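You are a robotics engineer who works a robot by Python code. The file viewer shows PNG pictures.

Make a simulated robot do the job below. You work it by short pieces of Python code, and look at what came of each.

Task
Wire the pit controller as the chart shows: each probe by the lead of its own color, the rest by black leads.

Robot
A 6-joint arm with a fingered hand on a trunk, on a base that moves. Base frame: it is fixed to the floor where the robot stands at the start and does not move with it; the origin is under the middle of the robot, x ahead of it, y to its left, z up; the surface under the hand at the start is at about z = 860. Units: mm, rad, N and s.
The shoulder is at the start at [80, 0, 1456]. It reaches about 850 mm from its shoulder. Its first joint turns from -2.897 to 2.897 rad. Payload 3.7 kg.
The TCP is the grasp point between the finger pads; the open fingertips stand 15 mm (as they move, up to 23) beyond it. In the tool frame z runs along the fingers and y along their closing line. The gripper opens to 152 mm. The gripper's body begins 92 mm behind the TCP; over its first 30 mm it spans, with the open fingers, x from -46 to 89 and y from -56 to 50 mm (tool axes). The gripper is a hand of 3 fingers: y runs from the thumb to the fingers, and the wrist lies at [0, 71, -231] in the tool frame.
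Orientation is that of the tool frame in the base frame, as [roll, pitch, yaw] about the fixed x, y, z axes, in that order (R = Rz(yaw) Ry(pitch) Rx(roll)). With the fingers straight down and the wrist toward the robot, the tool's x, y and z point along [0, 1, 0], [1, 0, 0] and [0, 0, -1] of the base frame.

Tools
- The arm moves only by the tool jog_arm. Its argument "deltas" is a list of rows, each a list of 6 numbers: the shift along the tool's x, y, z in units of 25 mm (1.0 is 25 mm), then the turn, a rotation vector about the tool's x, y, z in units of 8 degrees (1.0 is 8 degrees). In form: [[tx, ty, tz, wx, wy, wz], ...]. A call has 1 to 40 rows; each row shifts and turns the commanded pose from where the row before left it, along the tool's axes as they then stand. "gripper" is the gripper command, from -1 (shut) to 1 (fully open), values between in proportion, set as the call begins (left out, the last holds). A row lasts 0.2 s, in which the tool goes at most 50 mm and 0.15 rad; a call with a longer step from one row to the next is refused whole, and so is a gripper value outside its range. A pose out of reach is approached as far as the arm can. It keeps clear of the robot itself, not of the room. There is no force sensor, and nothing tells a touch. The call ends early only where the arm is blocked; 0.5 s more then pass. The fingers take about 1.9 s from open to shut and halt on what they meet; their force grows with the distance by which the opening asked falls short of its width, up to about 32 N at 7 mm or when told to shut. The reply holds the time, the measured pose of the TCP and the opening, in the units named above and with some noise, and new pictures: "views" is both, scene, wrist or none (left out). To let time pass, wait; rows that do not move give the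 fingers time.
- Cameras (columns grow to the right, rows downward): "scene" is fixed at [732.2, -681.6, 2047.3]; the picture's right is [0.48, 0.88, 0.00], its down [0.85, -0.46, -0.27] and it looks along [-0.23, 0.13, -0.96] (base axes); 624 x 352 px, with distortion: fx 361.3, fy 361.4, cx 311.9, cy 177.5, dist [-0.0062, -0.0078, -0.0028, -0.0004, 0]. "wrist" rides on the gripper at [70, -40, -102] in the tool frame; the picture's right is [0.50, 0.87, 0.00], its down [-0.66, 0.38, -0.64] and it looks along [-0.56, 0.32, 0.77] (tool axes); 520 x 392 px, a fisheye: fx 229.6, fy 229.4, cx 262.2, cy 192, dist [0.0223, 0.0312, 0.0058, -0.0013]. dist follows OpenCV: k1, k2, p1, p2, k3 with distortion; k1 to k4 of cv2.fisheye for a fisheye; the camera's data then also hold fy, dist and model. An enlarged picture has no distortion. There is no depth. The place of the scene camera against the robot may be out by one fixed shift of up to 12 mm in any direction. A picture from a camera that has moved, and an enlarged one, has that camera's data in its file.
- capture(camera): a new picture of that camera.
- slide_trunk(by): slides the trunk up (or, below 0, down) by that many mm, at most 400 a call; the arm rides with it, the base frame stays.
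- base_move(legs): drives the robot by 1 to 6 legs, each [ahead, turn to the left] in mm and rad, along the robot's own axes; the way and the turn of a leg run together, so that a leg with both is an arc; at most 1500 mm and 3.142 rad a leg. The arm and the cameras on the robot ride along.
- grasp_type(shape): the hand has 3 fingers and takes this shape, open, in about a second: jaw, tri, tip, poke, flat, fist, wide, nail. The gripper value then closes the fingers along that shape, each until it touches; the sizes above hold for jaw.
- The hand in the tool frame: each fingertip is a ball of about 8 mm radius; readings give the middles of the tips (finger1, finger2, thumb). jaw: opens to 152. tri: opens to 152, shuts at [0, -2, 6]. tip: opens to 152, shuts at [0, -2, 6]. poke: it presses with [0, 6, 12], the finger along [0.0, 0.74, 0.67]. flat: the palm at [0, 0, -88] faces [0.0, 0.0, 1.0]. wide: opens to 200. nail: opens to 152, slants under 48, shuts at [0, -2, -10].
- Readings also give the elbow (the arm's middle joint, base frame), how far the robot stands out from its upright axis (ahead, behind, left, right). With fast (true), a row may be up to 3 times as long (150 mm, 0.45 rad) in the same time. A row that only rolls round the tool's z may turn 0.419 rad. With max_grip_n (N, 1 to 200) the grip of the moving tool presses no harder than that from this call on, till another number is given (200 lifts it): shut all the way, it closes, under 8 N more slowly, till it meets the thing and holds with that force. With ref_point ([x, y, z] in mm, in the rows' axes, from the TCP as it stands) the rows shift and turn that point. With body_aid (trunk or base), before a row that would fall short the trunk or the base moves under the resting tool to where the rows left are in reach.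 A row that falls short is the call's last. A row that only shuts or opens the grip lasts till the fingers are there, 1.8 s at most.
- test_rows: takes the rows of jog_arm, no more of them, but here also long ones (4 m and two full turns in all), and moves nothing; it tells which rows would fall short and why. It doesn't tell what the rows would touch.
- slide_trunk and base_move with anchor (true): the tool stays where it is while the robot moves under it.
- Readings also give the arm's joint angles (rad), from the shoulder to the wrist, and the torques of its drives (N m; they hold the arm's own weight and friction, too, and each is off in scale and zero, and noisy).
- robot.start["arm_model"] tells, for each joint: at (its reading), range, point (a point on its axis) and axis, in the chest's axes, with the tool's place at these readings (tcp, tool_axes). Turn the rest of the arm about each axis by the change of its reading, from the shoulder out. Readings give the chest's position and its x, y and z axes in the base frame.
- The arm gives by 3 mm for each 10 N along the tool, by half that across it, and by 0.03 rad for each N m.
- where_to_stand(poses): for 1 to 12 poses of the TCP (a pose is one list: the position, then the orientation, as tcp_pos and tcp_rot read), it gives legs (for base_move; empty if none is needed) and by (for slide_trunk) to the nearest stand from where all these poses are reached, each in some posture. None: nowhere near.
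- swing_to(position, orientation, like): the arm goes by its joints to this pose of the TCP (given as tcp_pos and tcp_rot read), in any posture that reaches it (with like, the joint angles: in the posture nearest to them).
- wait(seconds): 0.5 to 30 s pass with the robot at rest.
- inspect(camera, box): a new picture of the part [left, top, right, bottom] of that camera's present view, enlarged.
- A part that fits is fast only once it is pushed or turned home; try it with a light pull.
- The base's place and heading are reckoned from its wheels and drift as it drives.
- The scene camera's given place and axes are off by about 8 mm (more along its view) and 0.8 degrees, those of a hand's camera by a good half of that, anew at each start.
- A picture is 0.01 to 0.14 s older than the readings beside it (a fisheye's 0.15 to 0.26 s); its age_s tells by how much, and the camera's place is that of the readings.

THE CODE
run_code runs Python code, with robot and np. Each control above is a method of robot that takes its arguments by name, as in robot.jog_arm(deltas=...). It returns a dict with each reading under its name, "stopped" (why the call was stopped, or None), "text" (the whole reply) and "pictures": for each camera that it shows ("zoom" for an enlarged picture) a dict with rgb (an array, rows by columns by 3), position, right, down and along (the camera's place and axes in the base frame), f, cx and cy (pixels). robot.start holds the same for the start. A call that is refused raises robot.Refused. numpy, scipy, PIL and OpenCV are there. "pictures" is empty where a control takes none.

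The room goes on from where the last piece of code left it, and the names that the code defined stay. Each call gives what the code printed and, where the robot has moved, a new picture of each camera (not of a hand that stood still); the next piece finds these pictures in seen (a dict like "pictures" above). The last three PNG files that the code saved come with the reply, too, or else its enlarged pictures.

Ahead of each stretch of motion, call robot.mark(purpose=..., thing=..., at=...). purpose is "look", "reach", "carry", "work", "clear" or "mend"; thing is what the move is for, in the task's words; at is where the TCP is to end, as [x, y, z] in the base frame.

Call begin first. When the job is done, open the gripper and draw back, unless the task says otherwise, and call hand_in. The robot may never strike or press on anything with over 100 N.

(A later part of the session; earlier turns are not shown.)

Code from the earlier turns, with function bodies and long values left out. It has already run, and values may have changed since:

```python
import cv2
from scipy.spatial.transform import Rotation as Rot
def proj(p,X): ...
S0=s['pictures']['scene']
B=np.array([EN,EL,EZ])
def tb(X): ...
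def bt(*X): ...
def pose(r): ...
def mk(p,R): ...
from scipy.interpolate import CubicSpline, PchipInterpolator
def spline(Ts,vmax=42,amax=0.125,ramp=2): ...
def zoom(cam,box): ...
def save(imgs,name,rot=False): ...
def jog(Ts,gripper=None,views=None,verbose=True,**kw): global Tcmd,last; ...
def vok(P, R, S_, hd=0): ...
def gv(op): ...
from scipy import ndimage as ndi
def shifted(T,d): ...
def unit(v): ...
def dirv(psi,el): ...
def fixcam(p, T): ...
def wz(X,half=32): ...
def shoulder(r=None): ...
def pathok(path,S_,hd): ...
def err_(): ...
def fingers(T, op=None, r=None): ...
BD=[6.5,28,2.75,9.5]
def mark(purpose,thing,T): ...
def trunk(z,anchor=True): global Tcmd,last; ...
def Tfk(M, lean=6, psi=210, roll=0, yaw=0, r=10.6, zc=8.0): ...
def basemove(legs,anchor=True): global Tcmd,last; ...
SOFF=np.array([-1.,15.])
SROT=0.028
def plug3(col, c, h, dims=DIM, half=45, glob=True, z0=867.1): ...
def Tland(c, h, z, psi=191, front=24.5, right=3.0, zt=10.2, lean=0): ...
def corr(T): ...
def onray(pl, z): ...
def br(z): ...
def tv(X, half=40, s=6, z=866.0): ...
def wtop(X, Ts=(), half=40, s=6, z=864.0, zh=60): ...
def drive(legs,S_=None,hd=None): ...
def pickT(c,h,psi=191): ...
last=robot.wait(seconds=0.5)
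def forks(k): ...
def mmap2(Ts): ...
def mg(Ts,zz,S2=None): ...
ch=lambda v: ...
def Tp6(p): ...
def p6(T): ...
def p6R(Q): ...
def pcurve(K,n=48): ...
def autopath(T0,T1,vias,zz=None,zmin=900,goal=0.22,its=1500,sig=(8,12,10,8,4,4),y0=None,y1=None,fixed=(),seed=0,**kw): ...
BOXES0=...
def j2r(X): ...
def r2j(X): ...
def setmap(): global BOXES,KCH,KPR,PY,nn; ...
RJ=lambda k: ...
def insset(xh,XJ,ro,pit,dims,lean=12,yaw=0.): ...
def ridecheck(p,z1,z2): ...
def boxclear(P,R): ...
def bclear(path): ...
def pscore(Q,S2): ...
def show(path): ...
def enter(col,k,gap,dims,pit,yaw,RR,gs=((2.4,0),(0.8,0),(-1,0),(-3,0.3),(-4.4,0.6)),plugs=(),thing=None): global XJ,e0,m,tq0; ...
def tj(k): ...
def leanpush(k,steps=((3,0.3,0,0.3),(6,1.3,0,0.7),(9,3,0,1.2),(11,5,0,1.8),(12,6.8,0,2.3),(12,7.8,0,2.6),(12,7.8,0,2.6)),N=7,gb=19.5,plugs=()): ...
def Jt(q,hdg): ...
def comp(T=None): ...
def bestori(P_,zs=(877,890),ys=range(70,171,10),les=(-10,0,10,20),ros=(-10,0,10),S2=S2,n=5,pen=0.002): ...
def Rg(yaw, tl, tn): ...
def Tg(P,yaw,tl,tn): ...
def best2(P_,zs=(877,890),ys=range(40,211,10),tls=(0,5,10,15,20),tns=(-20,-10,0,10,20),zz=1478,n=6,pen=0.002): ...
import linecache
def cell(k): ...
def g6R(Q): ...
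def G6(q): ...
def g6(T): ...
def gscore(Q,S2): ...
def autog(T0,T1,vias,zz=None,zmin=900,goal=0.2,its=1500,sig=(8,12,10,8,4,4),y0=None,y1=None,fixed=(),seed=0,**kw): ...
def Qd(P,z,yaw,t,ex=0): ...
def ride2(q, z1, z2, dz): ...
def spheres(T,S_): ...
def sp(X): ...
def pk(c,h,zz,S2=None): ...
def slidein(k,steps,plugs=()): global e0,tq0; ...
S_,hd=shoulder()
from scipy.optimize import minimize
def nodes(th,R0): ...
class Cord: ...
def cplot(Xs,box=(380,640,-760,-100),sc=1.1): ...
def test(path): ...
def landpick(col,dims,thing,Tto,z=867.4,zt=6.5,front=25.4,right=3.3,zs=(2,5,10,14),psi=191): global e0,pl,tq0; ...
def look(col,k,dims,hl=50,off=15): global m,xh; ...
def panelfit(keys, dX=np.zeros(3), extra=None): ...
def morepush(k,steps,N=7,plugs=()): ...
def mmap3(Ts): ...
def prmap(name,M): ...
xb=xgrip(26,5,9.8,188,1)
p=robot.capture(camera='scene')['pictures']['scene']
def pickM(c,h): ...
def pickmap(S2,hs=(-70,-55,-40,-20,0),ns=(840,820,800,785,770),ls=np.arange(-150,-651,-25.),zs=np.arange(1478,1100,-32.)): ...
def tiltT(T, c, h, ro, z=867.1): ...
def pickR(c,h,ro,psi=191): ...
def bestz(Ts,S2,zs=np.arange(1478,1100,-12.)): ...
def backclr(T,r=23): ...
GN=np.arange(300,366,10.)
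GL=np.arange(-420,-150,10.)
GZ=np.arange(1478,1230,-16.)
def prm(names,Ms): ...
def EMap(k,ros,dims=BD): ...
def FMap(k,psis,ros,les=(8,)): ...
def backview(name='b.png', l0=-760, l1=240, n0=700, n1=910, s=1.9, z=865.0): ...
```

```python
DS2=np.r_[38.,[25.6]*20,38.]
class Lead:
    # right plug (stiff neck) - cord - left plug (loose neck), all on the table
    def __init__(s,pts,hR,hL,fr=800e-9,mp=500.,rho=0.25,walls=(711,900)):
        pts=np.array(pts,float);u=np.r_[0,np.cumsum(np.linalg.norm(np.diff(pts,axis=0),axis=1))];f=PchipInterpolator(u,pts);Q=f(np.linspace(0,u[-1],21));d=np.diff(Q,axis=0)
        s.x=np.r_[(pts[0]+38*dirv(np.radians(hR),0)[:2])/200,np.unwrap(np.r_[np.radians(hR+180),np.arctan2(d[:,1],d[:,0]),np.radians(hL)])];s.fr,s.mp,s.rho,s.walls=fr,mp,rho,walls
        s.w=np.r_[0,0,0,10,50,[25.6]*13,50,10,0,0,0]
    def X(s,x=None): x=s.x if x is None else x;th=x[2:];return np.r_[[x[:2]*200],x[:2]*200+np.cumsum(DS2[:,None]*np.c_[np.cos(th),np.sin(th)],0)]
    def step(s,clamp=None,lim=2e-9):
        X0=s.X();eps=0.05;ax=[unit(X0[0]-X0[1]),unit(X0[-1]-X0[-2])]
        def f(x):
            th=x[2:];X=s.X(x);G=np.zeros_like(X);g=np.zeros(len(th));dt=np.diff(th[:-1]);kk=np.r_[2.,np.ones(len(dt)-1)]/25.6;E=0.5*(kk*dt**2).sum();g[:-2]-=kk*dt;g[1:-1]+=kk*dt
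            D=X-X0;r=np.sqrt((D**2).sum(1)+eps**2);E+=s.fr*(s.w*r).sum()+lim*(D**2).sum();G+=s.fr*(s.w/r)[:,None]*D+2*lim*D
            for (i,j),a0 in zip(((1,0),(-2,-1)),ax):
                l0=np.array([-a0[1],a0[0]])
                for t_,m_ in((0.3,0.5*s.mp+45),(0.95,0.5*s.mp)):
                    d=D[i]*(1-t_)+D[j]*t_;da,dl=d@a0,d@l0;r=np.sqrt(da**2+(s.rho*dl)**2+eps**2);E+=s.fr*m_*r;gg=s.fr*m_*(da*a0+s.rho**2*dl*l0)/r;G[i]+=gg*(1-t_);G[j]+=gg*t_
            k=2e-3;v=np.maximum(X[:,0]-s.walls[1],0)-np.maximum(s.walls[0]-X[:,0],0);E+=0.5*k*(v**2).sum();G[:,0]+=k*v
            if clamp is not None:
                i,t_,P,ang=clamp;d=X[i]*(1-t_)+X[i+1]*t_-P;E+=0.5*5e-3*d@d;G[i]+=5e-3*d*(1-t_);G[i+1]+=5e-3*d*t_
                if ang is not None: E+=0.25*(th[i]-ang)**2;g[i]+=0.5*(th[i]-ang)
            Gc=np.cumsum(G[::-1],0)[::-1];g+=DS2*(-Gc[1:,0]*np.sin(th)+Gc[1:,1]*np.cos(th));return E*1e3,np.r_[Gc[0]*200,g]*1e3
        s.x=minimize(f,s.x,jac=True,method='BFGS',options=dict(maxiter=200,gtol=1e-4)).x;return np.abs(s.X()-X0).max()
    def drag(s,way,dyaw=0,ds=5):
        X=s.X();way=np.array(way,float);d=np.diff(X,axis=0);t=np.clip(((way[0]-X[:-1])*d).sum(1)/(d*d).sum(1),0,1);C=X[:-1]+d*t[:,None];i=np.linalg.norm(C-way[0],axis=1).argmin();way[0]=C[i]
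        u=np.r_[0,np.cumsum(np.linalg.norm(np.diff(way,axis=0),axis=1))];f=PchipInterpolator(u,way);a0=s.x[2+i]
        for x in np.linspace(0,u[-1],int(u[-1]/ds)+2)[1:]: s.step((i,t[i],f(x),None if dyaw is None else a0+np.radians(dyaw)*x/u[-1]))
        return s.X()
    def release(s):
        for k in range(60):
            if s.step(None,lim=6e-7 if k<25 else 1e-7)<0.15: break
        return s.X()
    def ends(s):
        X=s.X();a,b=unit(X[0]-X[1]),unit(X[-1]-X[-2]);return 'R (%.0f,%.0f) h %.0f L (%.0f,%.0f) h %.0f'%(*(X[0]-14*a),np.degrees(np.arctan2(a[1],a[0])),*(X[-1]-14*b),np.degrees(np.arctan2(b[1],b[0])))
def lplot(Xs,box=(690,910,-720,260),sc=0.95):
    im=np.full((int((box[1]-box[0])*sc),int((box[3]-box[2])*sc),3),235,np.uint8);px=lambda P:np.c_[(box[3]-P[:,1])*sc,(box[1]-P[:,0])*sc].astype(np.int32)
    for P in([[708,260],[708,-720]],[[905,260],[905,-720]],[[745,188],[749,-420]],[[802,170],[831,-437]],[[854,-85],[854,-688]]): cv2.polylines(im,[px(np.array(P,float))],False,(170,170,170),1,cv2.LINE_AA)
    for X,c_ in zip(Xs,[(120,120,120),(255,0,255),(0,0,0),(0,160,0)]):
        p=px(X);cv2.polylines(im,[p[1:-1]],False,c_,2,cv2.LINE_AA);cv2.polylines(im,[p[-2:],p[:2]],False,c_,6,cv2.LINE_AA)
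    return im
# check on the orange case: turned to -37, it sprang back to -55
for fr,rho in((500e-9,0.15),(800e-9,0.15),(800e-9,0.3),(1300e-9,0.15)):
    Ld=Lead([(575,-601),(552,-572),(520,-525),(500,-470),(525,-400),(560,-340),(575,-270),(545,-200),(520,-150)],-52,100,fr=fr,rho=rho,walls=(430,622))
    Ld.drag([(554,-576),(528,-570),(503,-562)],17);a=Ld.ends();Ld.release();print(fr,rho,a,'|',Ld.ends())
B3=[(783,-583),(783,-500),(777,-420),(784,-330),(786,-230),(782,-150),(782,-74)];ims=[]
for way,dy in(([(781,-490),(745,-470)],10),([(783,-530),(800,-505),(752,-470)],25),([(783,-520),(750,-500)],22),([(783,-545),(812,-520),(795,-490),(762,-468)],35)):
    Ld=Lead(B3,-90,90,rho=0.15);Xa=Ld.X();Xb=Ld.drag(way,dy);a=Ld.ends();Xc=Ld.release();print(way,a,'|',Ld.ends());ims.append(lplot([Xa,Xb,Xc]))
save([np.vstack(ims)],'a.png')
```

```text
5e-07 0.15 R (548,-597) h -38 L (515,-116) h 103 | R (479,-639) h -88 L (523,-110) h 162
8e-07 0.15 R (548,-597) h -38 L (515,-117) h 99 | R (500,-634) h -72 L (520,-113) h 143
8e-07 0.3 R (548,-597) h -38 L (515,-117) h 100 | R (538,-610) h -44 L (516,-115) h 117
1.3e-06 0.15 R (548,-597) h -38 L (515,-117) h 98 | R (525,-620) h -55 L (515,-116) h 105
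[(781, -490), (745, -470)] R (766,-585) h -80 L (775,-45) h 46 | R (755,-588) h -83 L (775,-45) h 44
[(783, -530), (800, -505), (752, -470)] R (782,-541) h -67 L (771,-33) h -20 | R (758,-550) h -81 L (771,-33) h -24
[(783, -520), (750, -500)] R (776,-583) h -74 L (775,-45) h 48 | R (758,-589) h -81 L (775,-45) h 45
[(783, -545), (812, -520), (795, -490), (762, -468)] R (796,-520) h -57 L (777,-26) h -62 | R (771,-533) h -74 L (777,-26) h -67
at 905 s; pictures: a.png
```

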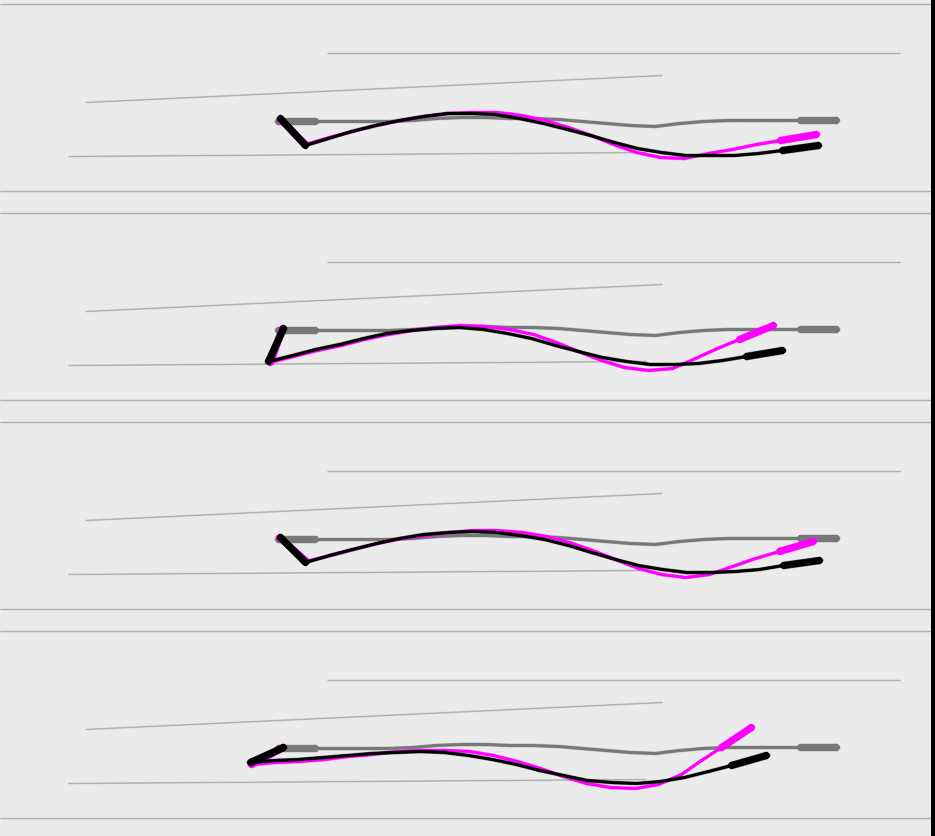

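```python
ims=[]
for way,dy in(([(781,-470),(768,-468)],22),([(781,-470),(775,-468)],25),([(783,-500),(775,-497)],28),([(780,-455),(762,-452)],25)):
    o=[]
    for fr,rho in((1100e-9,0.22),(800e-9,0.18),(1500e-9,0.3)):
        Ld=Lead(B3,-90,90,fr=fr,rho=rho);Xa=Ld.X();Xb=Ld.drag(way,dy,ds=1.2);a=Ld.ends();Xc=Ld.release();o.append(Ld.ends())
        if fr==1100e-9: ims.append(lplot([Xa,Xb,Xc]));a0=a
    print(way,dy,a0[:22],'->',o)
save([np.vstack(ims)],'a.png')
for qq in([781,-470,877,150,0,0],[770,-468,877,173,0,0],[770,-468,877,173,-5,0],[775,-497,877,175,-5,0],[762,-452,877,175,0,0]):
    v,zz=bestz([G6(qq)],(351,-217));m_,cc,cp,cw,q,j=pathok([G6(qq)],np.r_[S_[:2],1406],hd);print(qq,round(v,2),zz,m_.round(2),cp.round(0),cw.round(0),round(backclr(G6(qq),7)))
```

```text
[(781, -470), (768, -468)] 22 R (785,-603) h -88 L ( -> ['R (788,-604) h -83 L (782,-48) h 87', 'R (792,-604) h -78 L (782,-48) h 89', 'R (784,-604) h -91 L (782,-48) h 89']
[(781, -470), (775, -468)] 25 R (786,-603) h -92 L ( -> ['R (790,-605) h -87 L (782,-48) h 86', 'R (796,-604) h -80 L (782,-48) h 88', 'R (785,-604) h -95 L (782,-48) h 89']
[(783, -500), (775, -497)] 28 R (788,-603) h -89 L ( -> ['R (791,-604) h -77 L (782,-48) h 85', 'R (796,-602) h -74 L (782,-48) h 85', 'R (787,-604) h -80 L (782,-47) h 88']
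[(780, -455), (762, -452)] 25 R (784,-602) h -86 L ( -> ['R (786,-602) h -86 L (782,-49) h 93', 'R (791,-602) h -79 L (783,-49) h 97', 'R (783,-602) h -88 L (782,-49) h 90']
[781, -470, 877, 150, 0, 0] 0.4 1406.0 [0.4] [47.] [37.] 40
[770, -468, 877, 173, 0, 0] 0.61 1418.0 [0.6] [22.] [74.] 15
[770, -468, 877, 173, -5, 0] 0.55 1406.0 [0.6] [30.] [54.] 19
[775, -497, 877, 175, -5, 0] 0.57 1382.0 [0.5] [29.] [52.] 23
[762, -452, 877, 175, 0, 0] 0.66 1442.0 [0.5] [26.] [85.] 6
at 905 s; pictures: a.png
```

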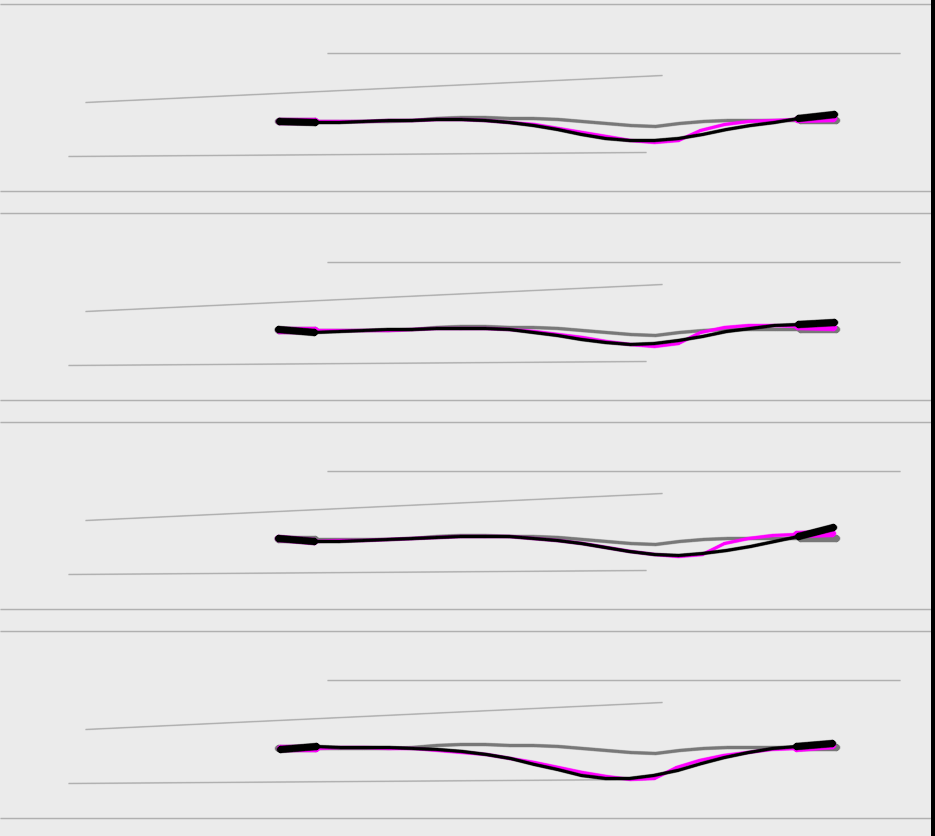

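```python
def standrep(S2,k1,k2,cR,cL,hL=90):
    print('stand',S2)
    print('  R',[(ro,'%.2f@%d'%bestz(pickR(cR,-90,ro),S2),round(backclr(pickR(cR,-90,ro)[0]))) for ro in(6,8,10,12)])
    print('  '+k1,[(ro,'%.2f@%d'%bestz(insset(xb,RJ(k1)+[0,0,1],ro,4.5,BD),S2)) for ro in(12,16,20,24)],[(psi,ro,'%.2f@%d'%bestz([Tfk(RJ(k1)+[-g_,0,1],9,psi,ro,PY,r=12.3) for g_ in(50,32,24)],S2)) for psi,ro in((205,0),(205,10),(202,5))])
    print('  L','%.2f@%d'%bestz(pickT(cL,hL),S2))
    print('  '+k2,[(ro,'%.2f@%d'%bestz(insset(xb,RJ(k2)+[0,0,1],ro,4.5,BD),S2)) for ro in(15,17,19,21,23,25,27)],[(le,ro,'%.2f@%d'%bestz([Tfk(RJ(k2)+[-g_,0,1],le,90,ro,PY,r=12.3) for g_ in(50,32,24)],S2)) for le,ro in((10,-10),(15,-10),(10,0),(15,0))])
for S2 in((351,-217),(358,-240),(358,-258),(358,-275)): standrep(S2,'D','Dbox',(783,-606),(782,-51))
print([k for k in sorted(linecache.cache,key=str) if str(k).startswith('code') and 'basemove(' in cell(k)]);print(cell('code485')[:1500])
```

```text
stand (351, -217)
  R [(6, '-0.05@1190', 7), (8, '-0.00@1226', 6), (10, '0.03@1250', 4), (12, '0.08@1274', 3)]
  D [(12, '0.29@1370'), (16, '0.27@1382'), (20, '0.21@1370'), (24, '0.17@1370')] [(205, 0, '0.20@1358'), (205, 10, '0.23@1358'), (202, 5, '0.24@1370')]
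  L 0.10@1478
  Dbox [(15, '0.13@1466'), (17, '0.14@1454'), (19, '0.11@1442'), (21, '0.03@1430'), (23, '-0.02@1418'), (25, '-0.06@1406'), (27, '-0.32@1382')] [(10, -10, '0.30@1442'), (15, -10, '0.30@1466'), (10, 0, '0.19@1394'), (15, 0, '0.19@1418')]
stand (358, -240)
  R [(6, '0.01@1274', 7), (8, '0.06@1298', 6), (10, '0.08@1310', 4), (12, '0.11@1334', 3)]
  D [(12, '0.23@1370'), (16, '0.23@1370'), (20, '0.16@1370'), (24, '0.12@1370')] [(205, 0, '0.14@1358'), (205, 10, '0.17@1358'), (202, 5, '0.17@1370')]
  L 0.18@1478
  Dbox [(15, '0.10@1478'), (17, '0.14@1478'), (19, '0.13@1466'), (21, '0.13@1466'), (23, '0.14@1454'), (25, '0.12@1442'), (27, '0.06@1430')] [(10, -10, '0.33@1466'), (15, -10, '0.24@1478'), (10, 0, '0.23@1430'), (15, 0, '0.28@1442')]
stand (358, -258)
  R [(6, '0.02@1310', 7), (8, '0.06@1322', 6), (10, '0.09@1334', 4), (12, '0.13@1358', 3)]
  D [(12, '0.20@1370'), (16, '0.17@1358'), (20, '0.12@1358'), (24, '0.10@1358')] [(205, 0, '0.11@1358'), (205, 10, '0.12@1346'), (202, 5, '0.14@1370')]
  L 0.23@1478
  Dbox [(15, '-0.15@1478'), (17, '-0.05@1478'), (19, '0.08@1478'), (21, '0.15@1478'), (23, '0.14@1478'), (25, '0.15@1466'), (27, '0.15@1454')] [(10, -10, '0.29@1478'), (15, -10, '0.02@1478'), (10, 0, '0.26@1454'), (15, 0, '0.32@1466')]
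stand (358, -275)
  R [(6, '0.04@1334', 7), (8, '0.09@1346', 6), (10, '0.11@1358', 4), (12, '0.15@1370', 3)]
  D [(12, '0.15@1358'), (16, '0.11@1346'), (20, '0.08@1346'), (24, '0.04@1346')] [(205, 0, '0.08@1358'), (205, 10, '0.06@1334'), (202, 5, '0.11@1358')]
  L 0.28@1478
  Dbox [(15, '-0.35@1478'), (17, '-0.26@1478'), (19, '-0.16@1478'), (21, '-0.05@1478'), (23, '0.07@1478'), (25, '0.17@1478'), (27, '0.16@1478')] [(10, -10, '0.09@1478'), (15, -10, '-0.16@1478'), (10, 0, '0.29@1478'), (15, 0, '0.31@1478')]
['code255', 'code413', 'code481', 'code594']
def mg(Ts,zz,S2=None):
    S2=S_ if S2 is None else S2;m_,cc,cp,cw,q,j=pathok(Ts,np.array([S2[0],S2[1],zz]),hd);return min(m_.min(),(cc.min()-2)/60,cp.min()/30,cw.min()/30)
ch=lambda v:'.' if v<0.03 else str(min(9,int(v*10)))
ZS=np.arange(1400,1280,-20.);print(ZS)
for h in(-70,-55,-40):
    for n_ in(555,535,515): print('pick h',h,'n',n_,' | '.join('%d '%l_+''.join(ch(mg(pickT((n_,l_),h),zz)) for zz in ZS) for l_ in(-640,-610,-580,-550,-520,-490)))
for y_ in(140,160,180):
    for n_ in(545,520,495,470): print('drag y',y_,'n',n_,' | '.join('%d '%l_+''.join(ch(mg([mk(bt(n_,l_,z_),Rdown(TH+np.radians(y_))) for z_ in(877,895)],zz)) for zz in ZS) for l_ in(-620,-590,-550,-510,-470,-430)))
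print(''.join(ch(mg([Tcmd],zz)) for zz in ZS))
at 905 s; pictures: none, as the robot has not moved
```

```python
from scipy.optimize import least_squares
def plan3(tg,hrange,x0,col=192.5):
    def f(x):
        o=drive([(x[0],x[1]),(x[2],x[3]),(x[4],x[5])]);return np.r_[(o[-1,3:5]-tg)*2,np.maximum(o[:,5]-col,0)*3,max(o[-1,2]-hrange[1],hrange[0]-o[-1,2],0)*3,x[0::2]*0.012,x[1::2]*0.05]
    x=least_squares(f,x0).x;legs=[(x[0],x[1]),(x[2],x[3]),(x[4],x[5])];o=drive(legs);print(x.round(1),o[-1].round(1),'col max',o[:,5].max().round(1));return legs
def ridebase(legs,T=None):
    # clearances when the arm rides rigidly with the base
    T=pose(last) if T is None else T;S2,h2=shoulder();P0=tb(T[:3,3]);R0=B@T[:3,:3];o=drive(legs);out=[]
    for r_ in o:
        Rz_=Rot.from_rotvec([0,0,np.radians(r_[2]-h2)]).as_matrix();S3=np.r_[r_[3:5],S2[2]];P_=S3+Rz_@(P0-S2);m_,cc,cp,cw,q=vok(P_,Rz_@R0,S3,r_[2]);out.append([cc[0],cp[0],cw[0],boxclear(P_[None],(Rz_@R0)[None])[0],*P_[:2]])
    out=np.array(out);print('chart %.0f probes %.0f wall %.0f box %.0f'%tuple(out[:,:4].min(0)),'tcp n',out[:,4].min().round(),out[:,4].max().round(),'l',out[:,5].min().round(),out[:,5].max().round());return out
legs=plan3(np.array([359.,-243]),(-1.5,1.5),[-70,12,0,-25,80,14])
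legs2=plan3(np.array([359.,-243]),(-1.5,1.5),[-100,0,50,-25,60,25])
for q in([572,-368,950,192,5,4],[660,-380,1010,170,0,0],[700,-400,1000,150,0,0]):
    ridebase(legs,G6(q));ridebase(legs2,G6(q))
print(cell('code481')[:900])
```

```text
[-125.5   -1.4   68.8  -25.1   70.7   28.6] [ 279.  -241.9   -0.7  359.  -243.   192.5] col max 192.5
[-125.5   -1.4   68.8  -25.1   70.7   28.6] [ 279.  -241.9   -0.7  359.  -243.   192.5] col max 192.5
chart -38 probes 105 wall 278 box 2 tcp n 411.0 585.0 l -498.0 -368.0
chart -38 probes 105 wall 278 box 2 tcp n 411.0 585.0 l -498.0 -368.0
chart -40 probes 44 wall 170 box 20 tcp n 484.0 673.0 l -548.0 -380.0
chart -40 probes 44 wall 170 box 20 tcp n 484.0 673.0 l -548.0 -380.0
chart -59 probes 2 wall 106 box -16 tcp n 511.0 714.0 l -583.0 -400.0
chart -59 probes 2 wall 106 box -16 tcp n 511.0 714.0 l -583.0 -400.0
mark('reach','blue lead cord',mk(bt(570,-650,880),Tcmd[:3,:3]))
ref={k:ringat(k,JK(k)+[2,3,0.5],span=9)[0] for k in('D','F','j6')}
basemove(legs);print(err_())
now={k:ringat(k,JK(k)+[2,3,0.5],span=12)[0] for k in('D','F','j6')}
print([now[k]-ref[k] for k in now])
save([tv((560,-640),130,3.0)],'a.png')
at 905 s; pictures: none, as the robot has not moved
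```

```python
def anchbase(legs,T=None,zz=None):
    T=pose(last) if T is None else T;S2,h2=shoulder();o=drive(legs);out=[]
    for r_ in o:
        m_,cc,cp,cw,q=vok(tb(T[:3,3]),B@T[:3,:3],np.r_[r_[3:5],S2[2] if zz is None else zz],r_[2]);out.append([m_[0],cc[0],cp[0]])
    out=np.array(out);print('anchored: margin %.2f chart %.0f probes %.0f'%tuple(out.min(0)));return out
legsB=plan3(np.array([359.,-243]),(-1.5,1.5),[-70,25,-70,-25,150,0])
for q in([572,-368,950,192,5,4],[640,-300,1010,180,0,0],[660,-230,1010,180,0,0]):
    print(q);ridebase(legsB,G6(q));anchbase(legsB,G6(q));anchbase(legs,G6(q))
```

```text
[-56.2  29.9 -76.4 -26.7 135.4  -1.2] [ 279.  -241.9   -0.8  359.  -243.   192.5] col max 192.5
[572, -368, 950, 192, 5, 4]
chart -26 probes 108 wall 278 box 2 tcp n 452.0 585.0 l -387.0 -209.0
anchored: margin 0.17 chart 35 probes 131
anchored: margin 0.17 chart 32 probes 131
[640, -300, 1010, 180, 0, 0]
chart 12 probes 83 wall 202 box 47 tcp n 517.0 651.0 l -317.0 -116.0
anchored: margin -0.19 chart 66 probes 191
anchored: margin -0.19 chart 55 probes 191
[660, -230, 1010, 180, 0, 0]
chart 72 probes 53 wall 185 box 17 tcp n 533.0 668.0 l -246.0 -45.0
anchored: margin -0.29 chart 98 probes 156
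anchored: margin -0.29 chart 88 probes 156
at 905 s; pictures: none, as the robot has not moved
```

```python
s0,_=panelfit(('F','D','j4','j3'),np.array([-1,0,0.]))
mark('reach','black lead for DAMPER, right plug',pickR((783,-606),-90,8)[0])
basemove(legsB);S_,hd=shoulder();print(err_())
s1,ims=panelfit(('F','D','j4','j3'),s0);print(s1-s0);save(ims,'a.png')
```

```text
F [ 623.3 -448.5  902.1] (60, 30, 0.49) vs [-1.1 -2.1  1.8]
D [ 621.9 -412.   903.4] (60, 30, 0.26) vs [-2.5 -2.7  3.1]
j4 [ 620.3 -303.8  904.1] (36, 30, 0.25) vs [-4.1 -5.8  3.8]
j3 [ 620.5 -267.   903.5] (60, 30, 0.33) vs [-3.9 -6.1  3.2]
shift [-1.7 -2.3  0.6] res [[-0.3, -0.0, -0.2], [-0.2, 0.0, -0.1], [0.2, 0.0, 0.2], [0.4, -0.0, 0.3]]
stopped stopped in leg 3: the robot was blocked (the scanner: something stands in the base's way); the commanded pose is now the measured one shoulder (array([ 350.3, -242.8, 1406.1]), np.float64(-0.42507737201086343)) tool moved [ 0.6  1.  -0.2] rot [ 0.2 -0.1 -0.2] 919.2
clock: 919.2
tcp_pos: [380.2, -565.4, 949.8]
tcp_rot: [3.089, 0.104, 2.938]
opening: 26.1
shape: tip
fingertips: [[19.0, 11.1, 6.0], [-18.6, 10.4, 6.7], [-0.4, -22.1, 6.3]]
joint angles: [0.365, -0.206, 0.0, 2.374, -0.482, -1.689, -2.288]
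joint torques: [0.49, 4.5, 1.03, 5.01, -0.12, 0.59, -0.04]
elbow: [201.0, -338.4, 1066.8]
trunk travel left (down, up): [-767.0, 73.0]
robot x, y, heading: [151.9, -328.8, -0.413]
stands out: [354.0, 268.0, 304.0, 304.0]
chest position: [152.7, -329.5, 1406.0]
chest axes: [[0.9158, -0.4017, 0.0], [0.4017, 0.9158, 0.0], [0.0, 0.0, 1.0]]
stopped in leg 3: the robot was blocked (the scanner: something stands in the base's way); the commanded pose is now the measured one
[ 0.6 -1.3 -0.2]
F [ 623.9 -447.4  902. ] (60, 30, 0.26) vs [0.2 1.3 1.1]
D [ 622.9 -410.9  902.9] (60, 30, 0.24) vs [-0.8  0.7  2. ]
j4 [ 621.8 -302.3  903.6] (36, 30, 0.25) vs [-1.9 -1.9  2.7]
j3 [ 621.9 -265.6  903.3] (60, 30, 0.25) vs [-1.9 -2.4  2.5]
shift [-0.7 -1.2  0.3] res [[-0.2, -0.0, -0.1], [-0.1, 0.0, -0.1], [0.1, 0.0, 0.1], [0.2, -0.0, 0.1]]
[ 1.   1.1 -0.2]
at 919 s; pictures: scene, wrist, a.png
```

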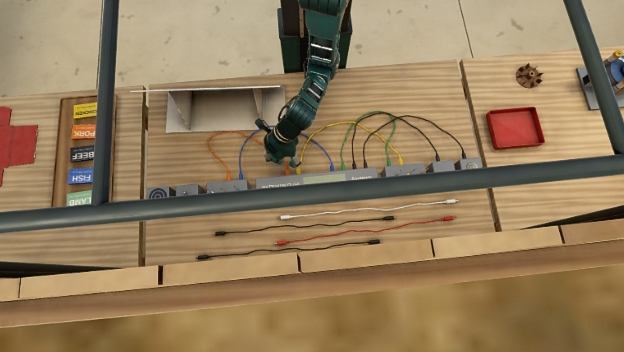

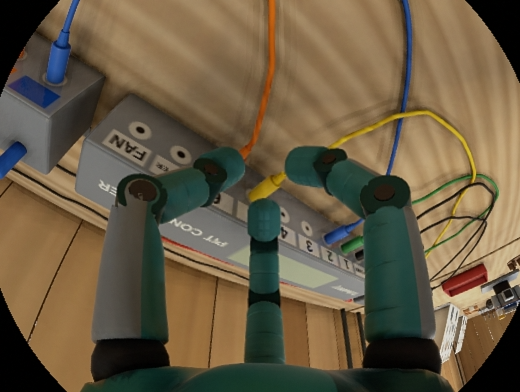

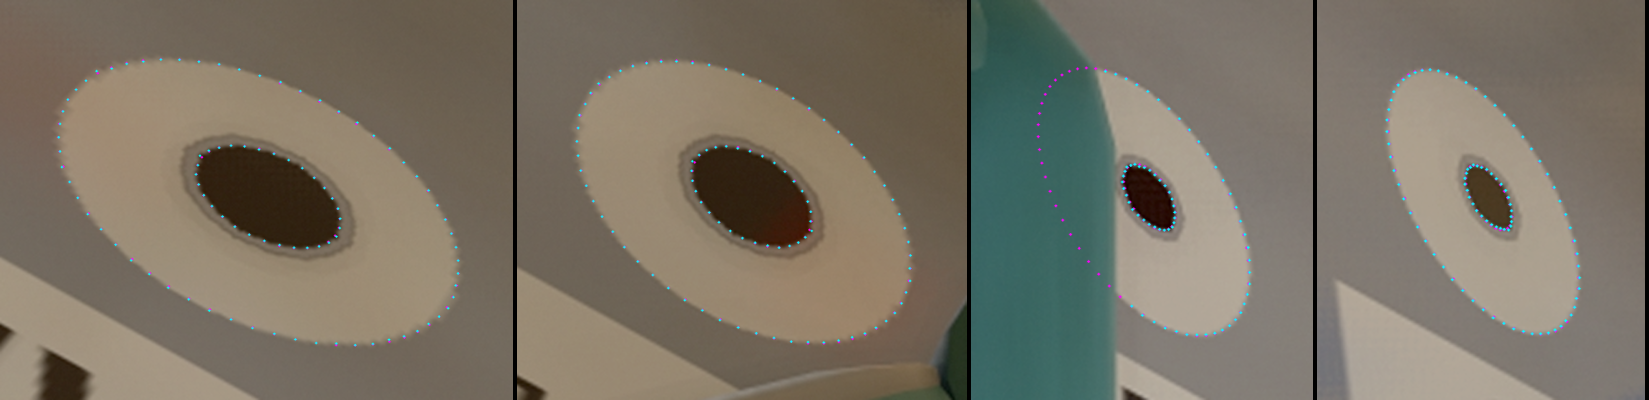

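```python
Tcmd=pose(last).copy();S_,hd=shoulder()
standrep((350.3,-242.8),'D','Dbox',(783,-606),(782,-51))
for ro in(9,10,11,12):
    for psi in(191,193):
        Ts=pickR((783,-606),-90,ro,psi);v,zz=bestz(Ts,S_);m_,cc,cp,cw,q,j=pathok(Ts,np.r_[S_[:2],zz],hd);print(ro,psi,round(v,3),zz,np.round(q,2).tolist(),cc.round(0),cp.round(0),cw.round(0),round(backclr(Ts[0]),1))
```

```text
stand (350.3, -242.8)
  R [(6, '-0.00@1262', 7), (8, '0.03@1286', 6), (10, '0.06@1298', 4), (12, '0.11@1322', 3)]
  D [(12, '0.24@1370'), (16, '0.19@1370'), (20, '0.15@1358'), (24, '0.11@1358')] [(205, 0, '0.15@1358'), (205, 10, '0.16@1346'), (202, 5, '0.19@1370')]
  L 0.18@1478
  Dbox [(15, '0.08@1478'), (17, '0.16@1478'), (19, '0.15@1478'), (21, '0.15@1466'), (23, '0.16@1454'), (25, '0.10@1442'), (27, '0.03@1430')] [(10, -10, '0.31@1466'), (15, -10, '0.22@1478'), (10, 0, '0.23@1430'), (15, 0, '0.27@1442')]
9 191 0.029 1286.0 [[0.62, 1.06, 0.0, 0.52, -0.43, -1.92, -0.88], [0.62, 1.04, 0.0, 0.6, -0.44, -1.98, -0.92]] [58. 56.] [32. 32.] [36. 36.] 5.1
9 193 0.08 1298.0 [[0.62, 1.06, 0.0, 0.47, -0.44, -1.86, -0.89], [0.62, 1.04, 0.0, 0.57, -0.45, -1.93, -0.93]] [67. 64.] [30. 30.] [36. 36.] 5.5
10 191 0.06 1298.0 [[0.62, 1.04, 0.0, 0.52, -0.42, -1.88, -0.87], [0.62, 1.02, 0.0, 0.6, -0.43, -1.95, -0.9]] [63. 61.] [30. 30.] [40. 40.] 4.3
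10 193 0.077 1310.0 [[0.62, 1.04, 0.0, 0.46, -0.43, -1.82, -0.88], [0.62, 1.02, 0.0, 0.57, -0.44, -1.89, -0.92]] [73. 69.] [28. 28.] [41. 41.] 4.7
11 191 0.093 1310.0 [[0.63, 1.02, 0.0, 0.51, -0.41, -1.85, -0.86], [0.63, 1.0, 0.0, 0.6, -0.41, -1.91, -0.89]] [69. 66.] [28. 28.] [44. 44.] 3.6
11 193 0.095 1310.0 [[0.62, 1.0, 0.0, 0.55, -0.42, -1.85, -0.9], [0.62, 0.99, 0.0, 0.63, -0.43, -1.91, -0.93]] [66. 64.] [26. 26.] [45. 45.] 4.0
12 191 0.109 1322.0 [[0.63, 1.01, 0.0, 0.49, -0.39, -1.8, -0.85], [0.63, 0.98, 0.0, 0.6, -0.4, -1.88, -0.88]] [76. 72.] [26. 26.] [49. 49.] 3.0
12 193 0.131 1322.0 [[0.63, 0.99, 0.0, 0.54, -0.41, -1.81, -0.89], [0.63, 0.97, 0.0, 0.63, -0.42, -1.88, -0.92]] [73. 70.] [24. 24.] [49. 49.] 3.3
at 919 s; pictures: none, as the robot has not moved
```

```python
qm=np.array([735,-430,985,155,6,0.]);print([round(float(gscore([qm],np.r_[S_[:2],zz])[0]),2) for zz in(1406,1370,1340,1305)])
pathA=autog(Tcmd,G6(qm),[[600,-380,975,183,5,2],[670,-405,990,168,6,0]],goal=0.25,its=600,vmax=36,ramp=2)
assert show(pathA);print(bclear(pathA).round(0));test(pathA)
jog(pathA,gripper=gv(29))
trunk(1303,anchor=True);S_,hd=shoulder();print(err_())
p=robot.capture(camera='wrist')['pictures']['wrist']
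save([cv2.resize(br(p),None,fx=2,fy=2,interpolation=cv2.INTER_CUBIC)],'w.png')
save([wtop((800,-520),[],130,3.2,z=861,zh=190)],'a.png')
```

```text
[-0.0, -0.09, -0.15, -0.22]
vias [[592.0, -380.0, 958.0, 194.0, 1.0, 3.0], [671.0, -409.0, 976.0, 179.0, 11.0, -3.0]] ends [ 0.2 -0. ] min -0.00 122222222222222222222222222222222222222221111111111000000...
rows 10 margin -0.00 at 9 chart 43 probes 77 wall 112 jump 0.11 q end [0.3, 0.41, 0.0, 1.72, -0.74, -2.01, -1.78]
Traceback (most recent call last):
  File "code599", line 3, in <module>
    assert show(pathA);print(bclear(pathA).round(0));test(pathA)
           ~~~~^^^^^^^
AssertionError
at 919 s; pictures: none, as the robot has not moved
```

```python
def waitpose(z1,z2,ns,ls,zs_,ys,tls,tns,ref,n=4):
    Q=np.array([[a,b,c_,y,t,r_] for a in ns for b in ls for c_ in zs_ for y in ys for t in tls for r_ in tns],float);R=B@g6R(Q);bc=boxclear(Q[:,:3],R);s=(bc+6)/60+0.05
    for zz in np.linspace(z1,z2,5):
        m_,cc,cp,cw,q=vok(Q[:,:3],R,np.r_[S_[:2],zz],hd);s=np.minimum.reduce([s,m_,(cc+4)/60,cp/30,cw/40])
    c_=np.minimum(s,0.28)-0.0004*np.abs((Q-np.array(ref))*[1,1,1,1.5,2,2]).sum(1);o=np.argsort(-c_)[:n]
    for i in o: print(Q[i].tolist(),round(float(s[i]),2))
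    return Q[o[0]]
qm=waitpose(1406,1303,(700,730,760),(-430,-470,-510),(935,950,970,985),(140,155,170,185),(5,10,15,20),(-5,0,5),(750,-480,950,150,10,0))
Th=shifted(pickR((783,-606),-90,10,192)[0],(0,0,14));print(g6(Th))
pathA=autog(Tcmd,G6(qm),[[600,-380,972,188,5,2],[680,-420,985,178,10,0]],goal=0.27,its=800,vmax=36,ramp=2)
pathB=autog(G6(qm),Th,[(qm+g6(Th))/2],zz=1303,goal=0.15,its=600,vmax=26,ramp=2,zmin=890)
print(bclear(pathA).round(0),bclear(pathB).round(0))
```

```text
[760.0, -430.0, 950.0, 185.0, 20.0, -5.0] 0.3
[760.0, -510.0, 970.0, 185.0, 10.0, -5.0] 0.27
[730.0, -510.0, 985.0, 185.0, 20.0, -5.0] 0.28
[760.0, -510.0, 985.0, 185.0, 15.0, -5.0] 0.27
[ 784.6 -594.   889.5  102.    10.    -0. ]
vias [[633.0, -400.0, 966.0, 190.0, 5.0, 2.0], [674.0, -393.0, 977.0, 199.0, 8.0, -2.0]] ends [0.2 0.4] min 0.19 122222222222222222222222333333333344444444444433333334444444
vias [[806.0, -512.0, 909.0, 157.0, 2.0, -0.0]] ends [0.3 0.1] min 0.08 322222222222222111111111111111111111111111111111111111111100
[ 4.  9. 14. 21. 23. 17. 15. 16. 16.] [13.  8.  8. 14. 21. 23. 22. 22. 22. 21. 20. 19. 16. 12.  9.]
at 919 s; pictures: none, as the robot has not moved
```

```python
qm=np.array([787,-575,903,118,10,0.]);print([round(float(gscore([qm+[0,0,zz-1303,0,0,0]],np.r_[S_[:2],zz])[0]),2) for zz in(1406,1370,1340,1303)])
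pathA=autog(Tcmd,G6(qm+[0,0,103,0,0,0]),[[610,-385,978,186,6,2],[740,-470,1000,155,12,0]],goal=0.16,its=1200,vmax=38,ramp=2)
assert show(pathA);print(bclear(pathA).round(0));test(pathA);print([g6(T).round(0).tolist() for T in pathA])
```

```text
[0.03, 0.03, 0.03, 0.03]
vias [[610.0, -391.0, 964.0, 183.0, 3.0, 1.0], [739.0, -503.0, 965.0, 160.0, 4.0, -2.0]] ends [0.2 0. ] min 0.03 122222111111111111111111112222222222111111111111111110000000
rows 14 margin 0.03 at 13 chart 38 probes 18 wall 45 jump 0.18 q end [0.57, 0.88, 0.0, 0.94, -0.56, -1.97, -1.22]
[ 5. 12. 14. 13.  7. 13.  3.  2.  8. 16. 25. 34. 40. 43.]
every row is in reach | fingertips at the last pose, as now bent (base frame): [[506.0, -819.0, 1001.0], [509.0, -857.0, 1004.0], [475.0, -841.0, 997.0]]
[[581.0, -374.0, 954.0, 190.0, 5.0, 3.0], [598.0, -383.0, 961.0, 185.0, 3.0, 1.0], [628.0, -404.0, 964.0, 179.0, 3.0, 0.0], [658.0, -427.0, 964.0, 175.0, 3.0, -1.0], [687.0, -451.0, 964.0, 171.0, 3.0, -1.0], [714.0, -476.0, 964.0, 166.0, 3.0, -1.0], [739.0, -502.0, 965.0, 160.0, 4.0, -2.0], [753.0, -521.0, 968.0, 153.0, 4.0, -1.0], [764.0, -535.0, 974.0, 146.0, 5.0, -1.0], [772.0, -547.0, 982.0, 139.0, 6.0, -1.0], [779.0, -557.0, 990.0, 132.0, 8.0, -1.0], [784.0, -566.0, 998.0, 125.0, 9.0, -0.0], [786.0, -572.0, 1003.0, 120.0, 10.0, -0.0], [787.0, -575.0, 1006.0, 118.0, 10.0, -0.0]]
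at 919 s; pictures: scene, wrist
```

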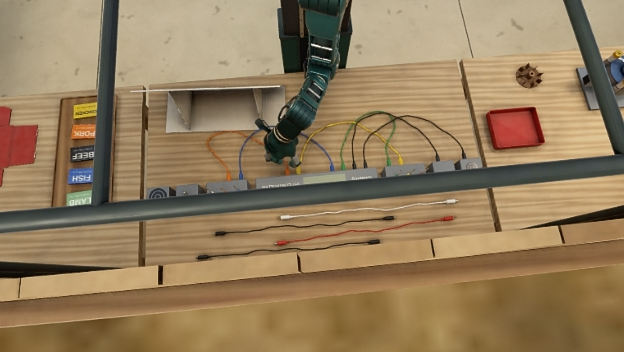

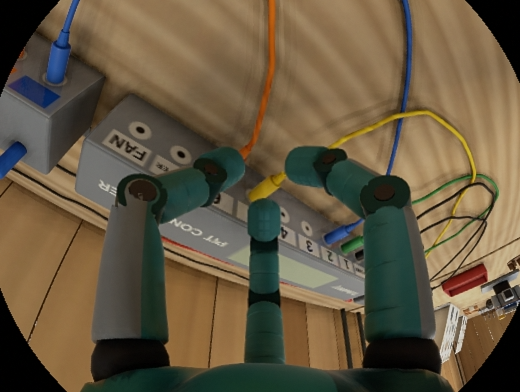

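```python
K=np.array([g6(Tcmd),[615,-385,975,188,6,2],[700,-410,980,182,10,0],[765,-470,985,168,12,0]]);Q,L=pcurve(K,40);print(''.join(ch(v) for v in gscore(Q,S_)))
Ts=[G6(q) for q in Q];Ts[0]=Tcmd.copy();pathA=spline(Ts,vmax=36,ramp=2);assert show(pathA);print(bclear(pathA).round(0))
jog(pathA,gripper=gv(29))
p=robot.capture(camera='wrist')['pictures']['wrist']
save([cv2.resize(br(p),None,fx=2,fy=2,interpolation=cv2.INTER_CUBIC)],'w.png')
save([wtop((800,-520),[],130,3.2,z=861,zh=190)],'a.png')
```

```text
1112222222222222222222222222222222222222
rows 9 margin 0.20 at 0 chart 42 probes 33 wall 109 jump 0.13 q end [0.39, 0.42, 0.0, 1.7, -0.62, -1.74, -1.91]
[ 9. 21. 26. 25. 26. 28. 28. 20. 17.]
stopped None | tcp(t) [ 765.2 -469.6  985.6] err(t) [0.2 0.4 0.6] roterr deg [-0.  -0.2  0.1] open 28.2 t 921.4
at 921 s; pictures: scene, wrist, w.png, a.png
```

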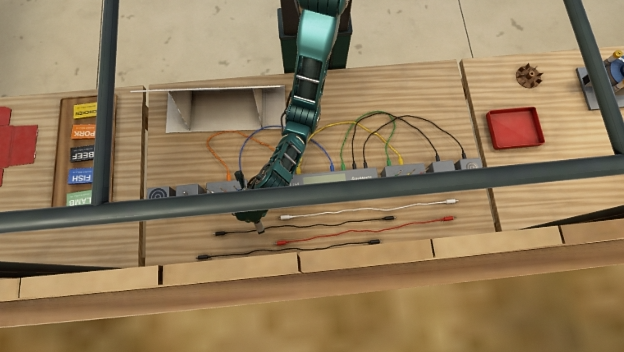

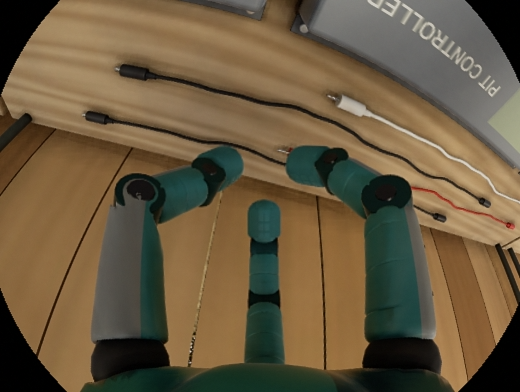

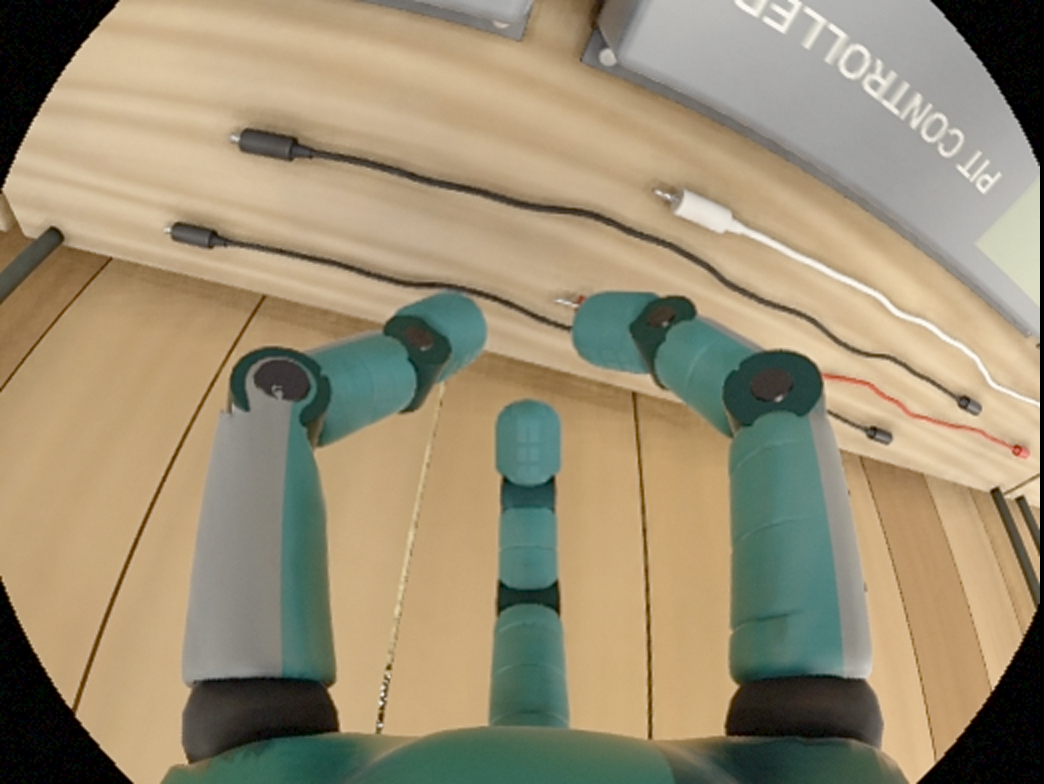

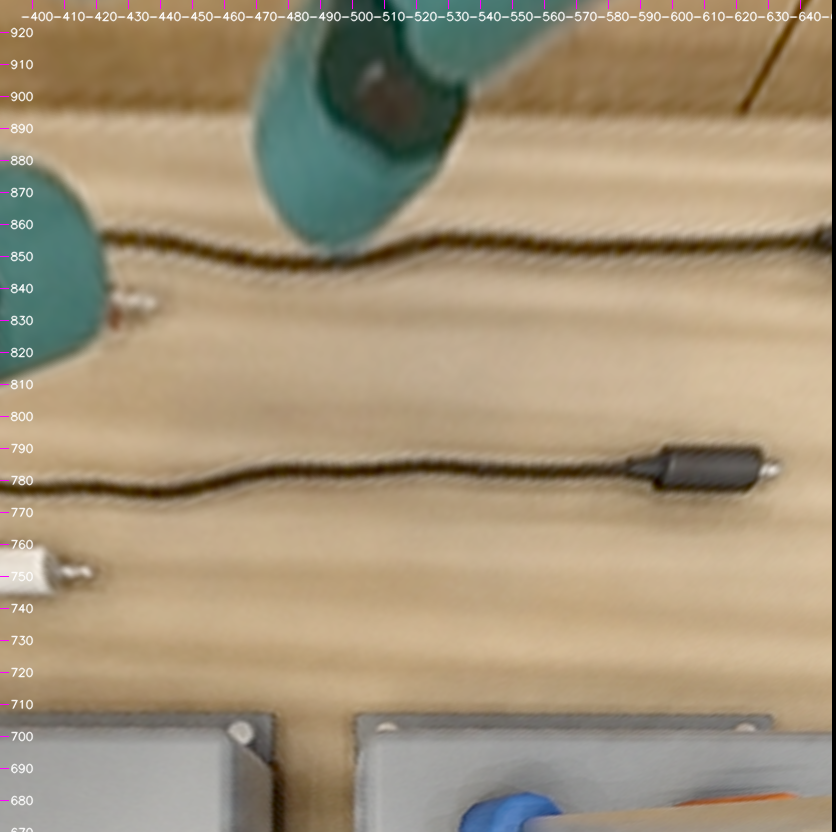

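```python
o=tb(fixcam(wz([750,-500,861],100),pose(last))['position']);print('cam',o,'top back edge n',[round(o[0]+(a-o[0])*(o[2]-936.2)/(o[2]-861),1) for a in(702,703)])
pl=plug3('black',(783.5,-609),-90,BD,glob=False);i1=pl['im'];cR=onray(pl,867.1);print(cR)
qm=np.array([787,-578,905,116,12,0.]);print([round(float(gscore([qm+[0,0,zz-1303,0,0,0]],np.r_[S_[:2],zz])[0]),2) for zz in(1406,1303)])
K=np.array([g6(Tcmd),[783,-530,997,143,13,0],qm+[0,0,103,0,0,0]]);Q,L=pcurve(K,30);print(''.join(ch(v) for v in gscore(Q,S_)))
Ts=[G6(q) for q in Q];Ts[0]=Tcmd.copy();pathA=spline(Ts,vmax=30,ramp=2);assert show(pathA);print(bclear(pathA).round(0))
jog(pathA)
trunk(1303,anchor=False);S_,hd=shoulder();Tcmd=shifted(Tcmd,(0,0,0));print(err_())
pl=plug3('black',cR,-90,BD,glob=True);save([i1,pl['im']],'a.png')
```

```text
cam [ 670.1 -497.1 1065.7] top back edge n [np.float64(690.3), np.float64(690.9)]
black (781.0,-607.3,865.8) h -90.3 | in tool: front 151.8 right 9.1 z 120.5 psi 258.4 (44, 0.3)
[ 780.3 -606.6]
[0.02, 0.02]
2222222211111111111000000000..
rows 10 margin 0.02 at 9 chart 49 probes 31 wall 52 jump 0.10 q end [0.59, 0.86, 0.0, 0.98, -0.53, -1.99, -1.2]
[16. 15. 16. 18. 21. 25. 30. 35. 39. 42.]
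stopped None | tcp(t) [ 786.  -577.2 1008.6] err(t) [-1.   0.8  0.6] roterr deg [ 0.   0.  -0.1] open 28.2 t 923.7
trunk [ 349.3 -243.3 1303.1] stopped None tool moved [  -0.1   -0.3 -103.5]
[-1.1  0.5  0.2]
black (772.2,-609.9,867.5) h -84.3 | in tool: front 44.2 right 24.3 z 34.3 psi 200.7 (3, 0.1)
at 926 s; pictures: scene, wrist, a.png
```

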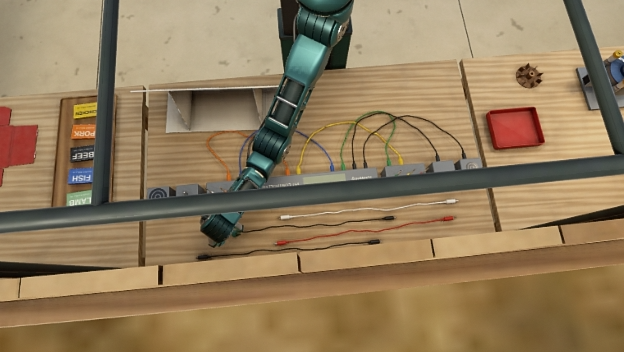

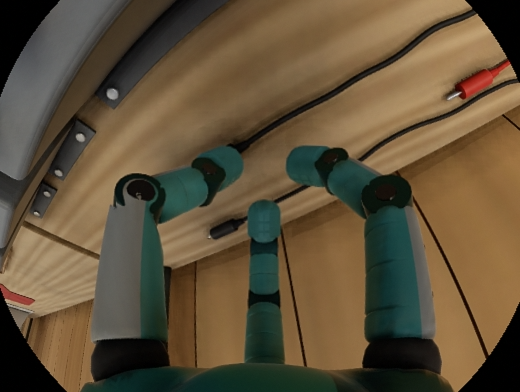

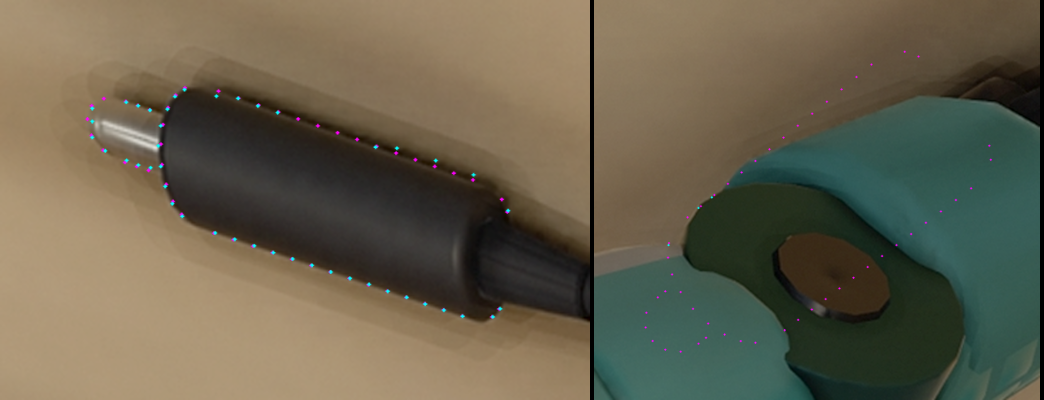

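```python
BOXES0=[(a,b,c_,c_+68) for a,b,c_,d_ in BOXES0];setmap()
def backclr(T,r=23): P_,R_=fingers(T,r=(r,r,r));dn=P_[:,0]-692;dz=P_[:,2]-936.2;return (np.where(dz>0,np.hypot(np.maximum(dn,0),dz),dn)-R_).min()
def Tpk(c,h,z,ro,psi=191,front=26.,right=3.3,zt=8.): return tiltT(Tland(c,h,z,psi,front,right,zt),c,h,ro,z)
for ro in(5,6,7,8,10):
    Ts=[Tpk(cR,-90.3,867.1,ro,192,zt=7),Tpk(cR,-90.3,867.1,ro,192,zt=11),shifted(Tpk(cR,-90.3,867.1,ro,192,zt=11),(0,0,11))];m_,cc,cp,cw,q,j=pathok(Ts,S_,hd);print(ro,m_.round(3).tolist(),q[:,3].round(2).tolist(),q[:,5].round(2).tolist())
```

```text
5 [-9.0, -9.0, -9.0] [0.24, 0.24, 0.24] [-1.8, -1.81, -1.82]
6 [-9.0, -9.0, -9.0] [0.24, 0.24, 0.24] [-1.79, -1.79, -1.81]
7 [-9.0, -9.0, -9.0] [0.24, 0.24, 0.24] [-1.77, -1.78, -1.79]
8 [-9.0, -0.089, 0.069] [0.24, 0.3, 0.45] [-1.75, -1.79, -1.89]
10 [0.125, 0.118, 0.069] [0.51, 0.55, 0.61] [-1.86, -1.89, -1.94]
at 926 s; pictures: none, as the robot has not moved
```

```python
RP=9.6
Th=corr(shifted(Tpk(cR,-90.3,867.1,RP,192,26,3.3,12),(0,0,10)))
path=spline([Tcmd,Th],vmax=12,amax=0.09,ramp=1);assert show(path);test(path)
jog(path,gripper=gv(27))
pl=plug3('black',cR,-90.3,BD,glob=False);i1=pl['im']
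Tl=Tpk(onray(pl,867.1),pl['h'],867.1,RP,192,26.3,3.8,11.5)
save([pl['im'],wtop(pl['c']+[0,12],[(Tl,21.3),(Tl,13)],45,6,z=863,zh=80)],'a.png')
```

```text
rows 4 margin 0.02 at 0 chart 46 probes 17 wall 40 jump 0.15 q end [0.62, 1.03, 0.0, 0.56, -0.43, -1.92, -0.9]
every row is in reach | fingertips at the last pose, as now bent (base frame): [[499.0, -838.0, 885.0], [491.0, -877.0, 886.0], [462.0, -851.0, 880.0]]
stopped None | tcp(t) [ 782.  -593.7  889.6] err(t) [-0.7  1.3  0.3] roterr deg [-0.  -0.   0.1] open 26.2 t 926.8
black (778.7,-605.5,866.0) h -89.6 | in tool: front 25.7 right 7.3 z 22.8 psi 191.2 (30, 0.58)
at 927 s; pictures: scene, wrist, a.png
```

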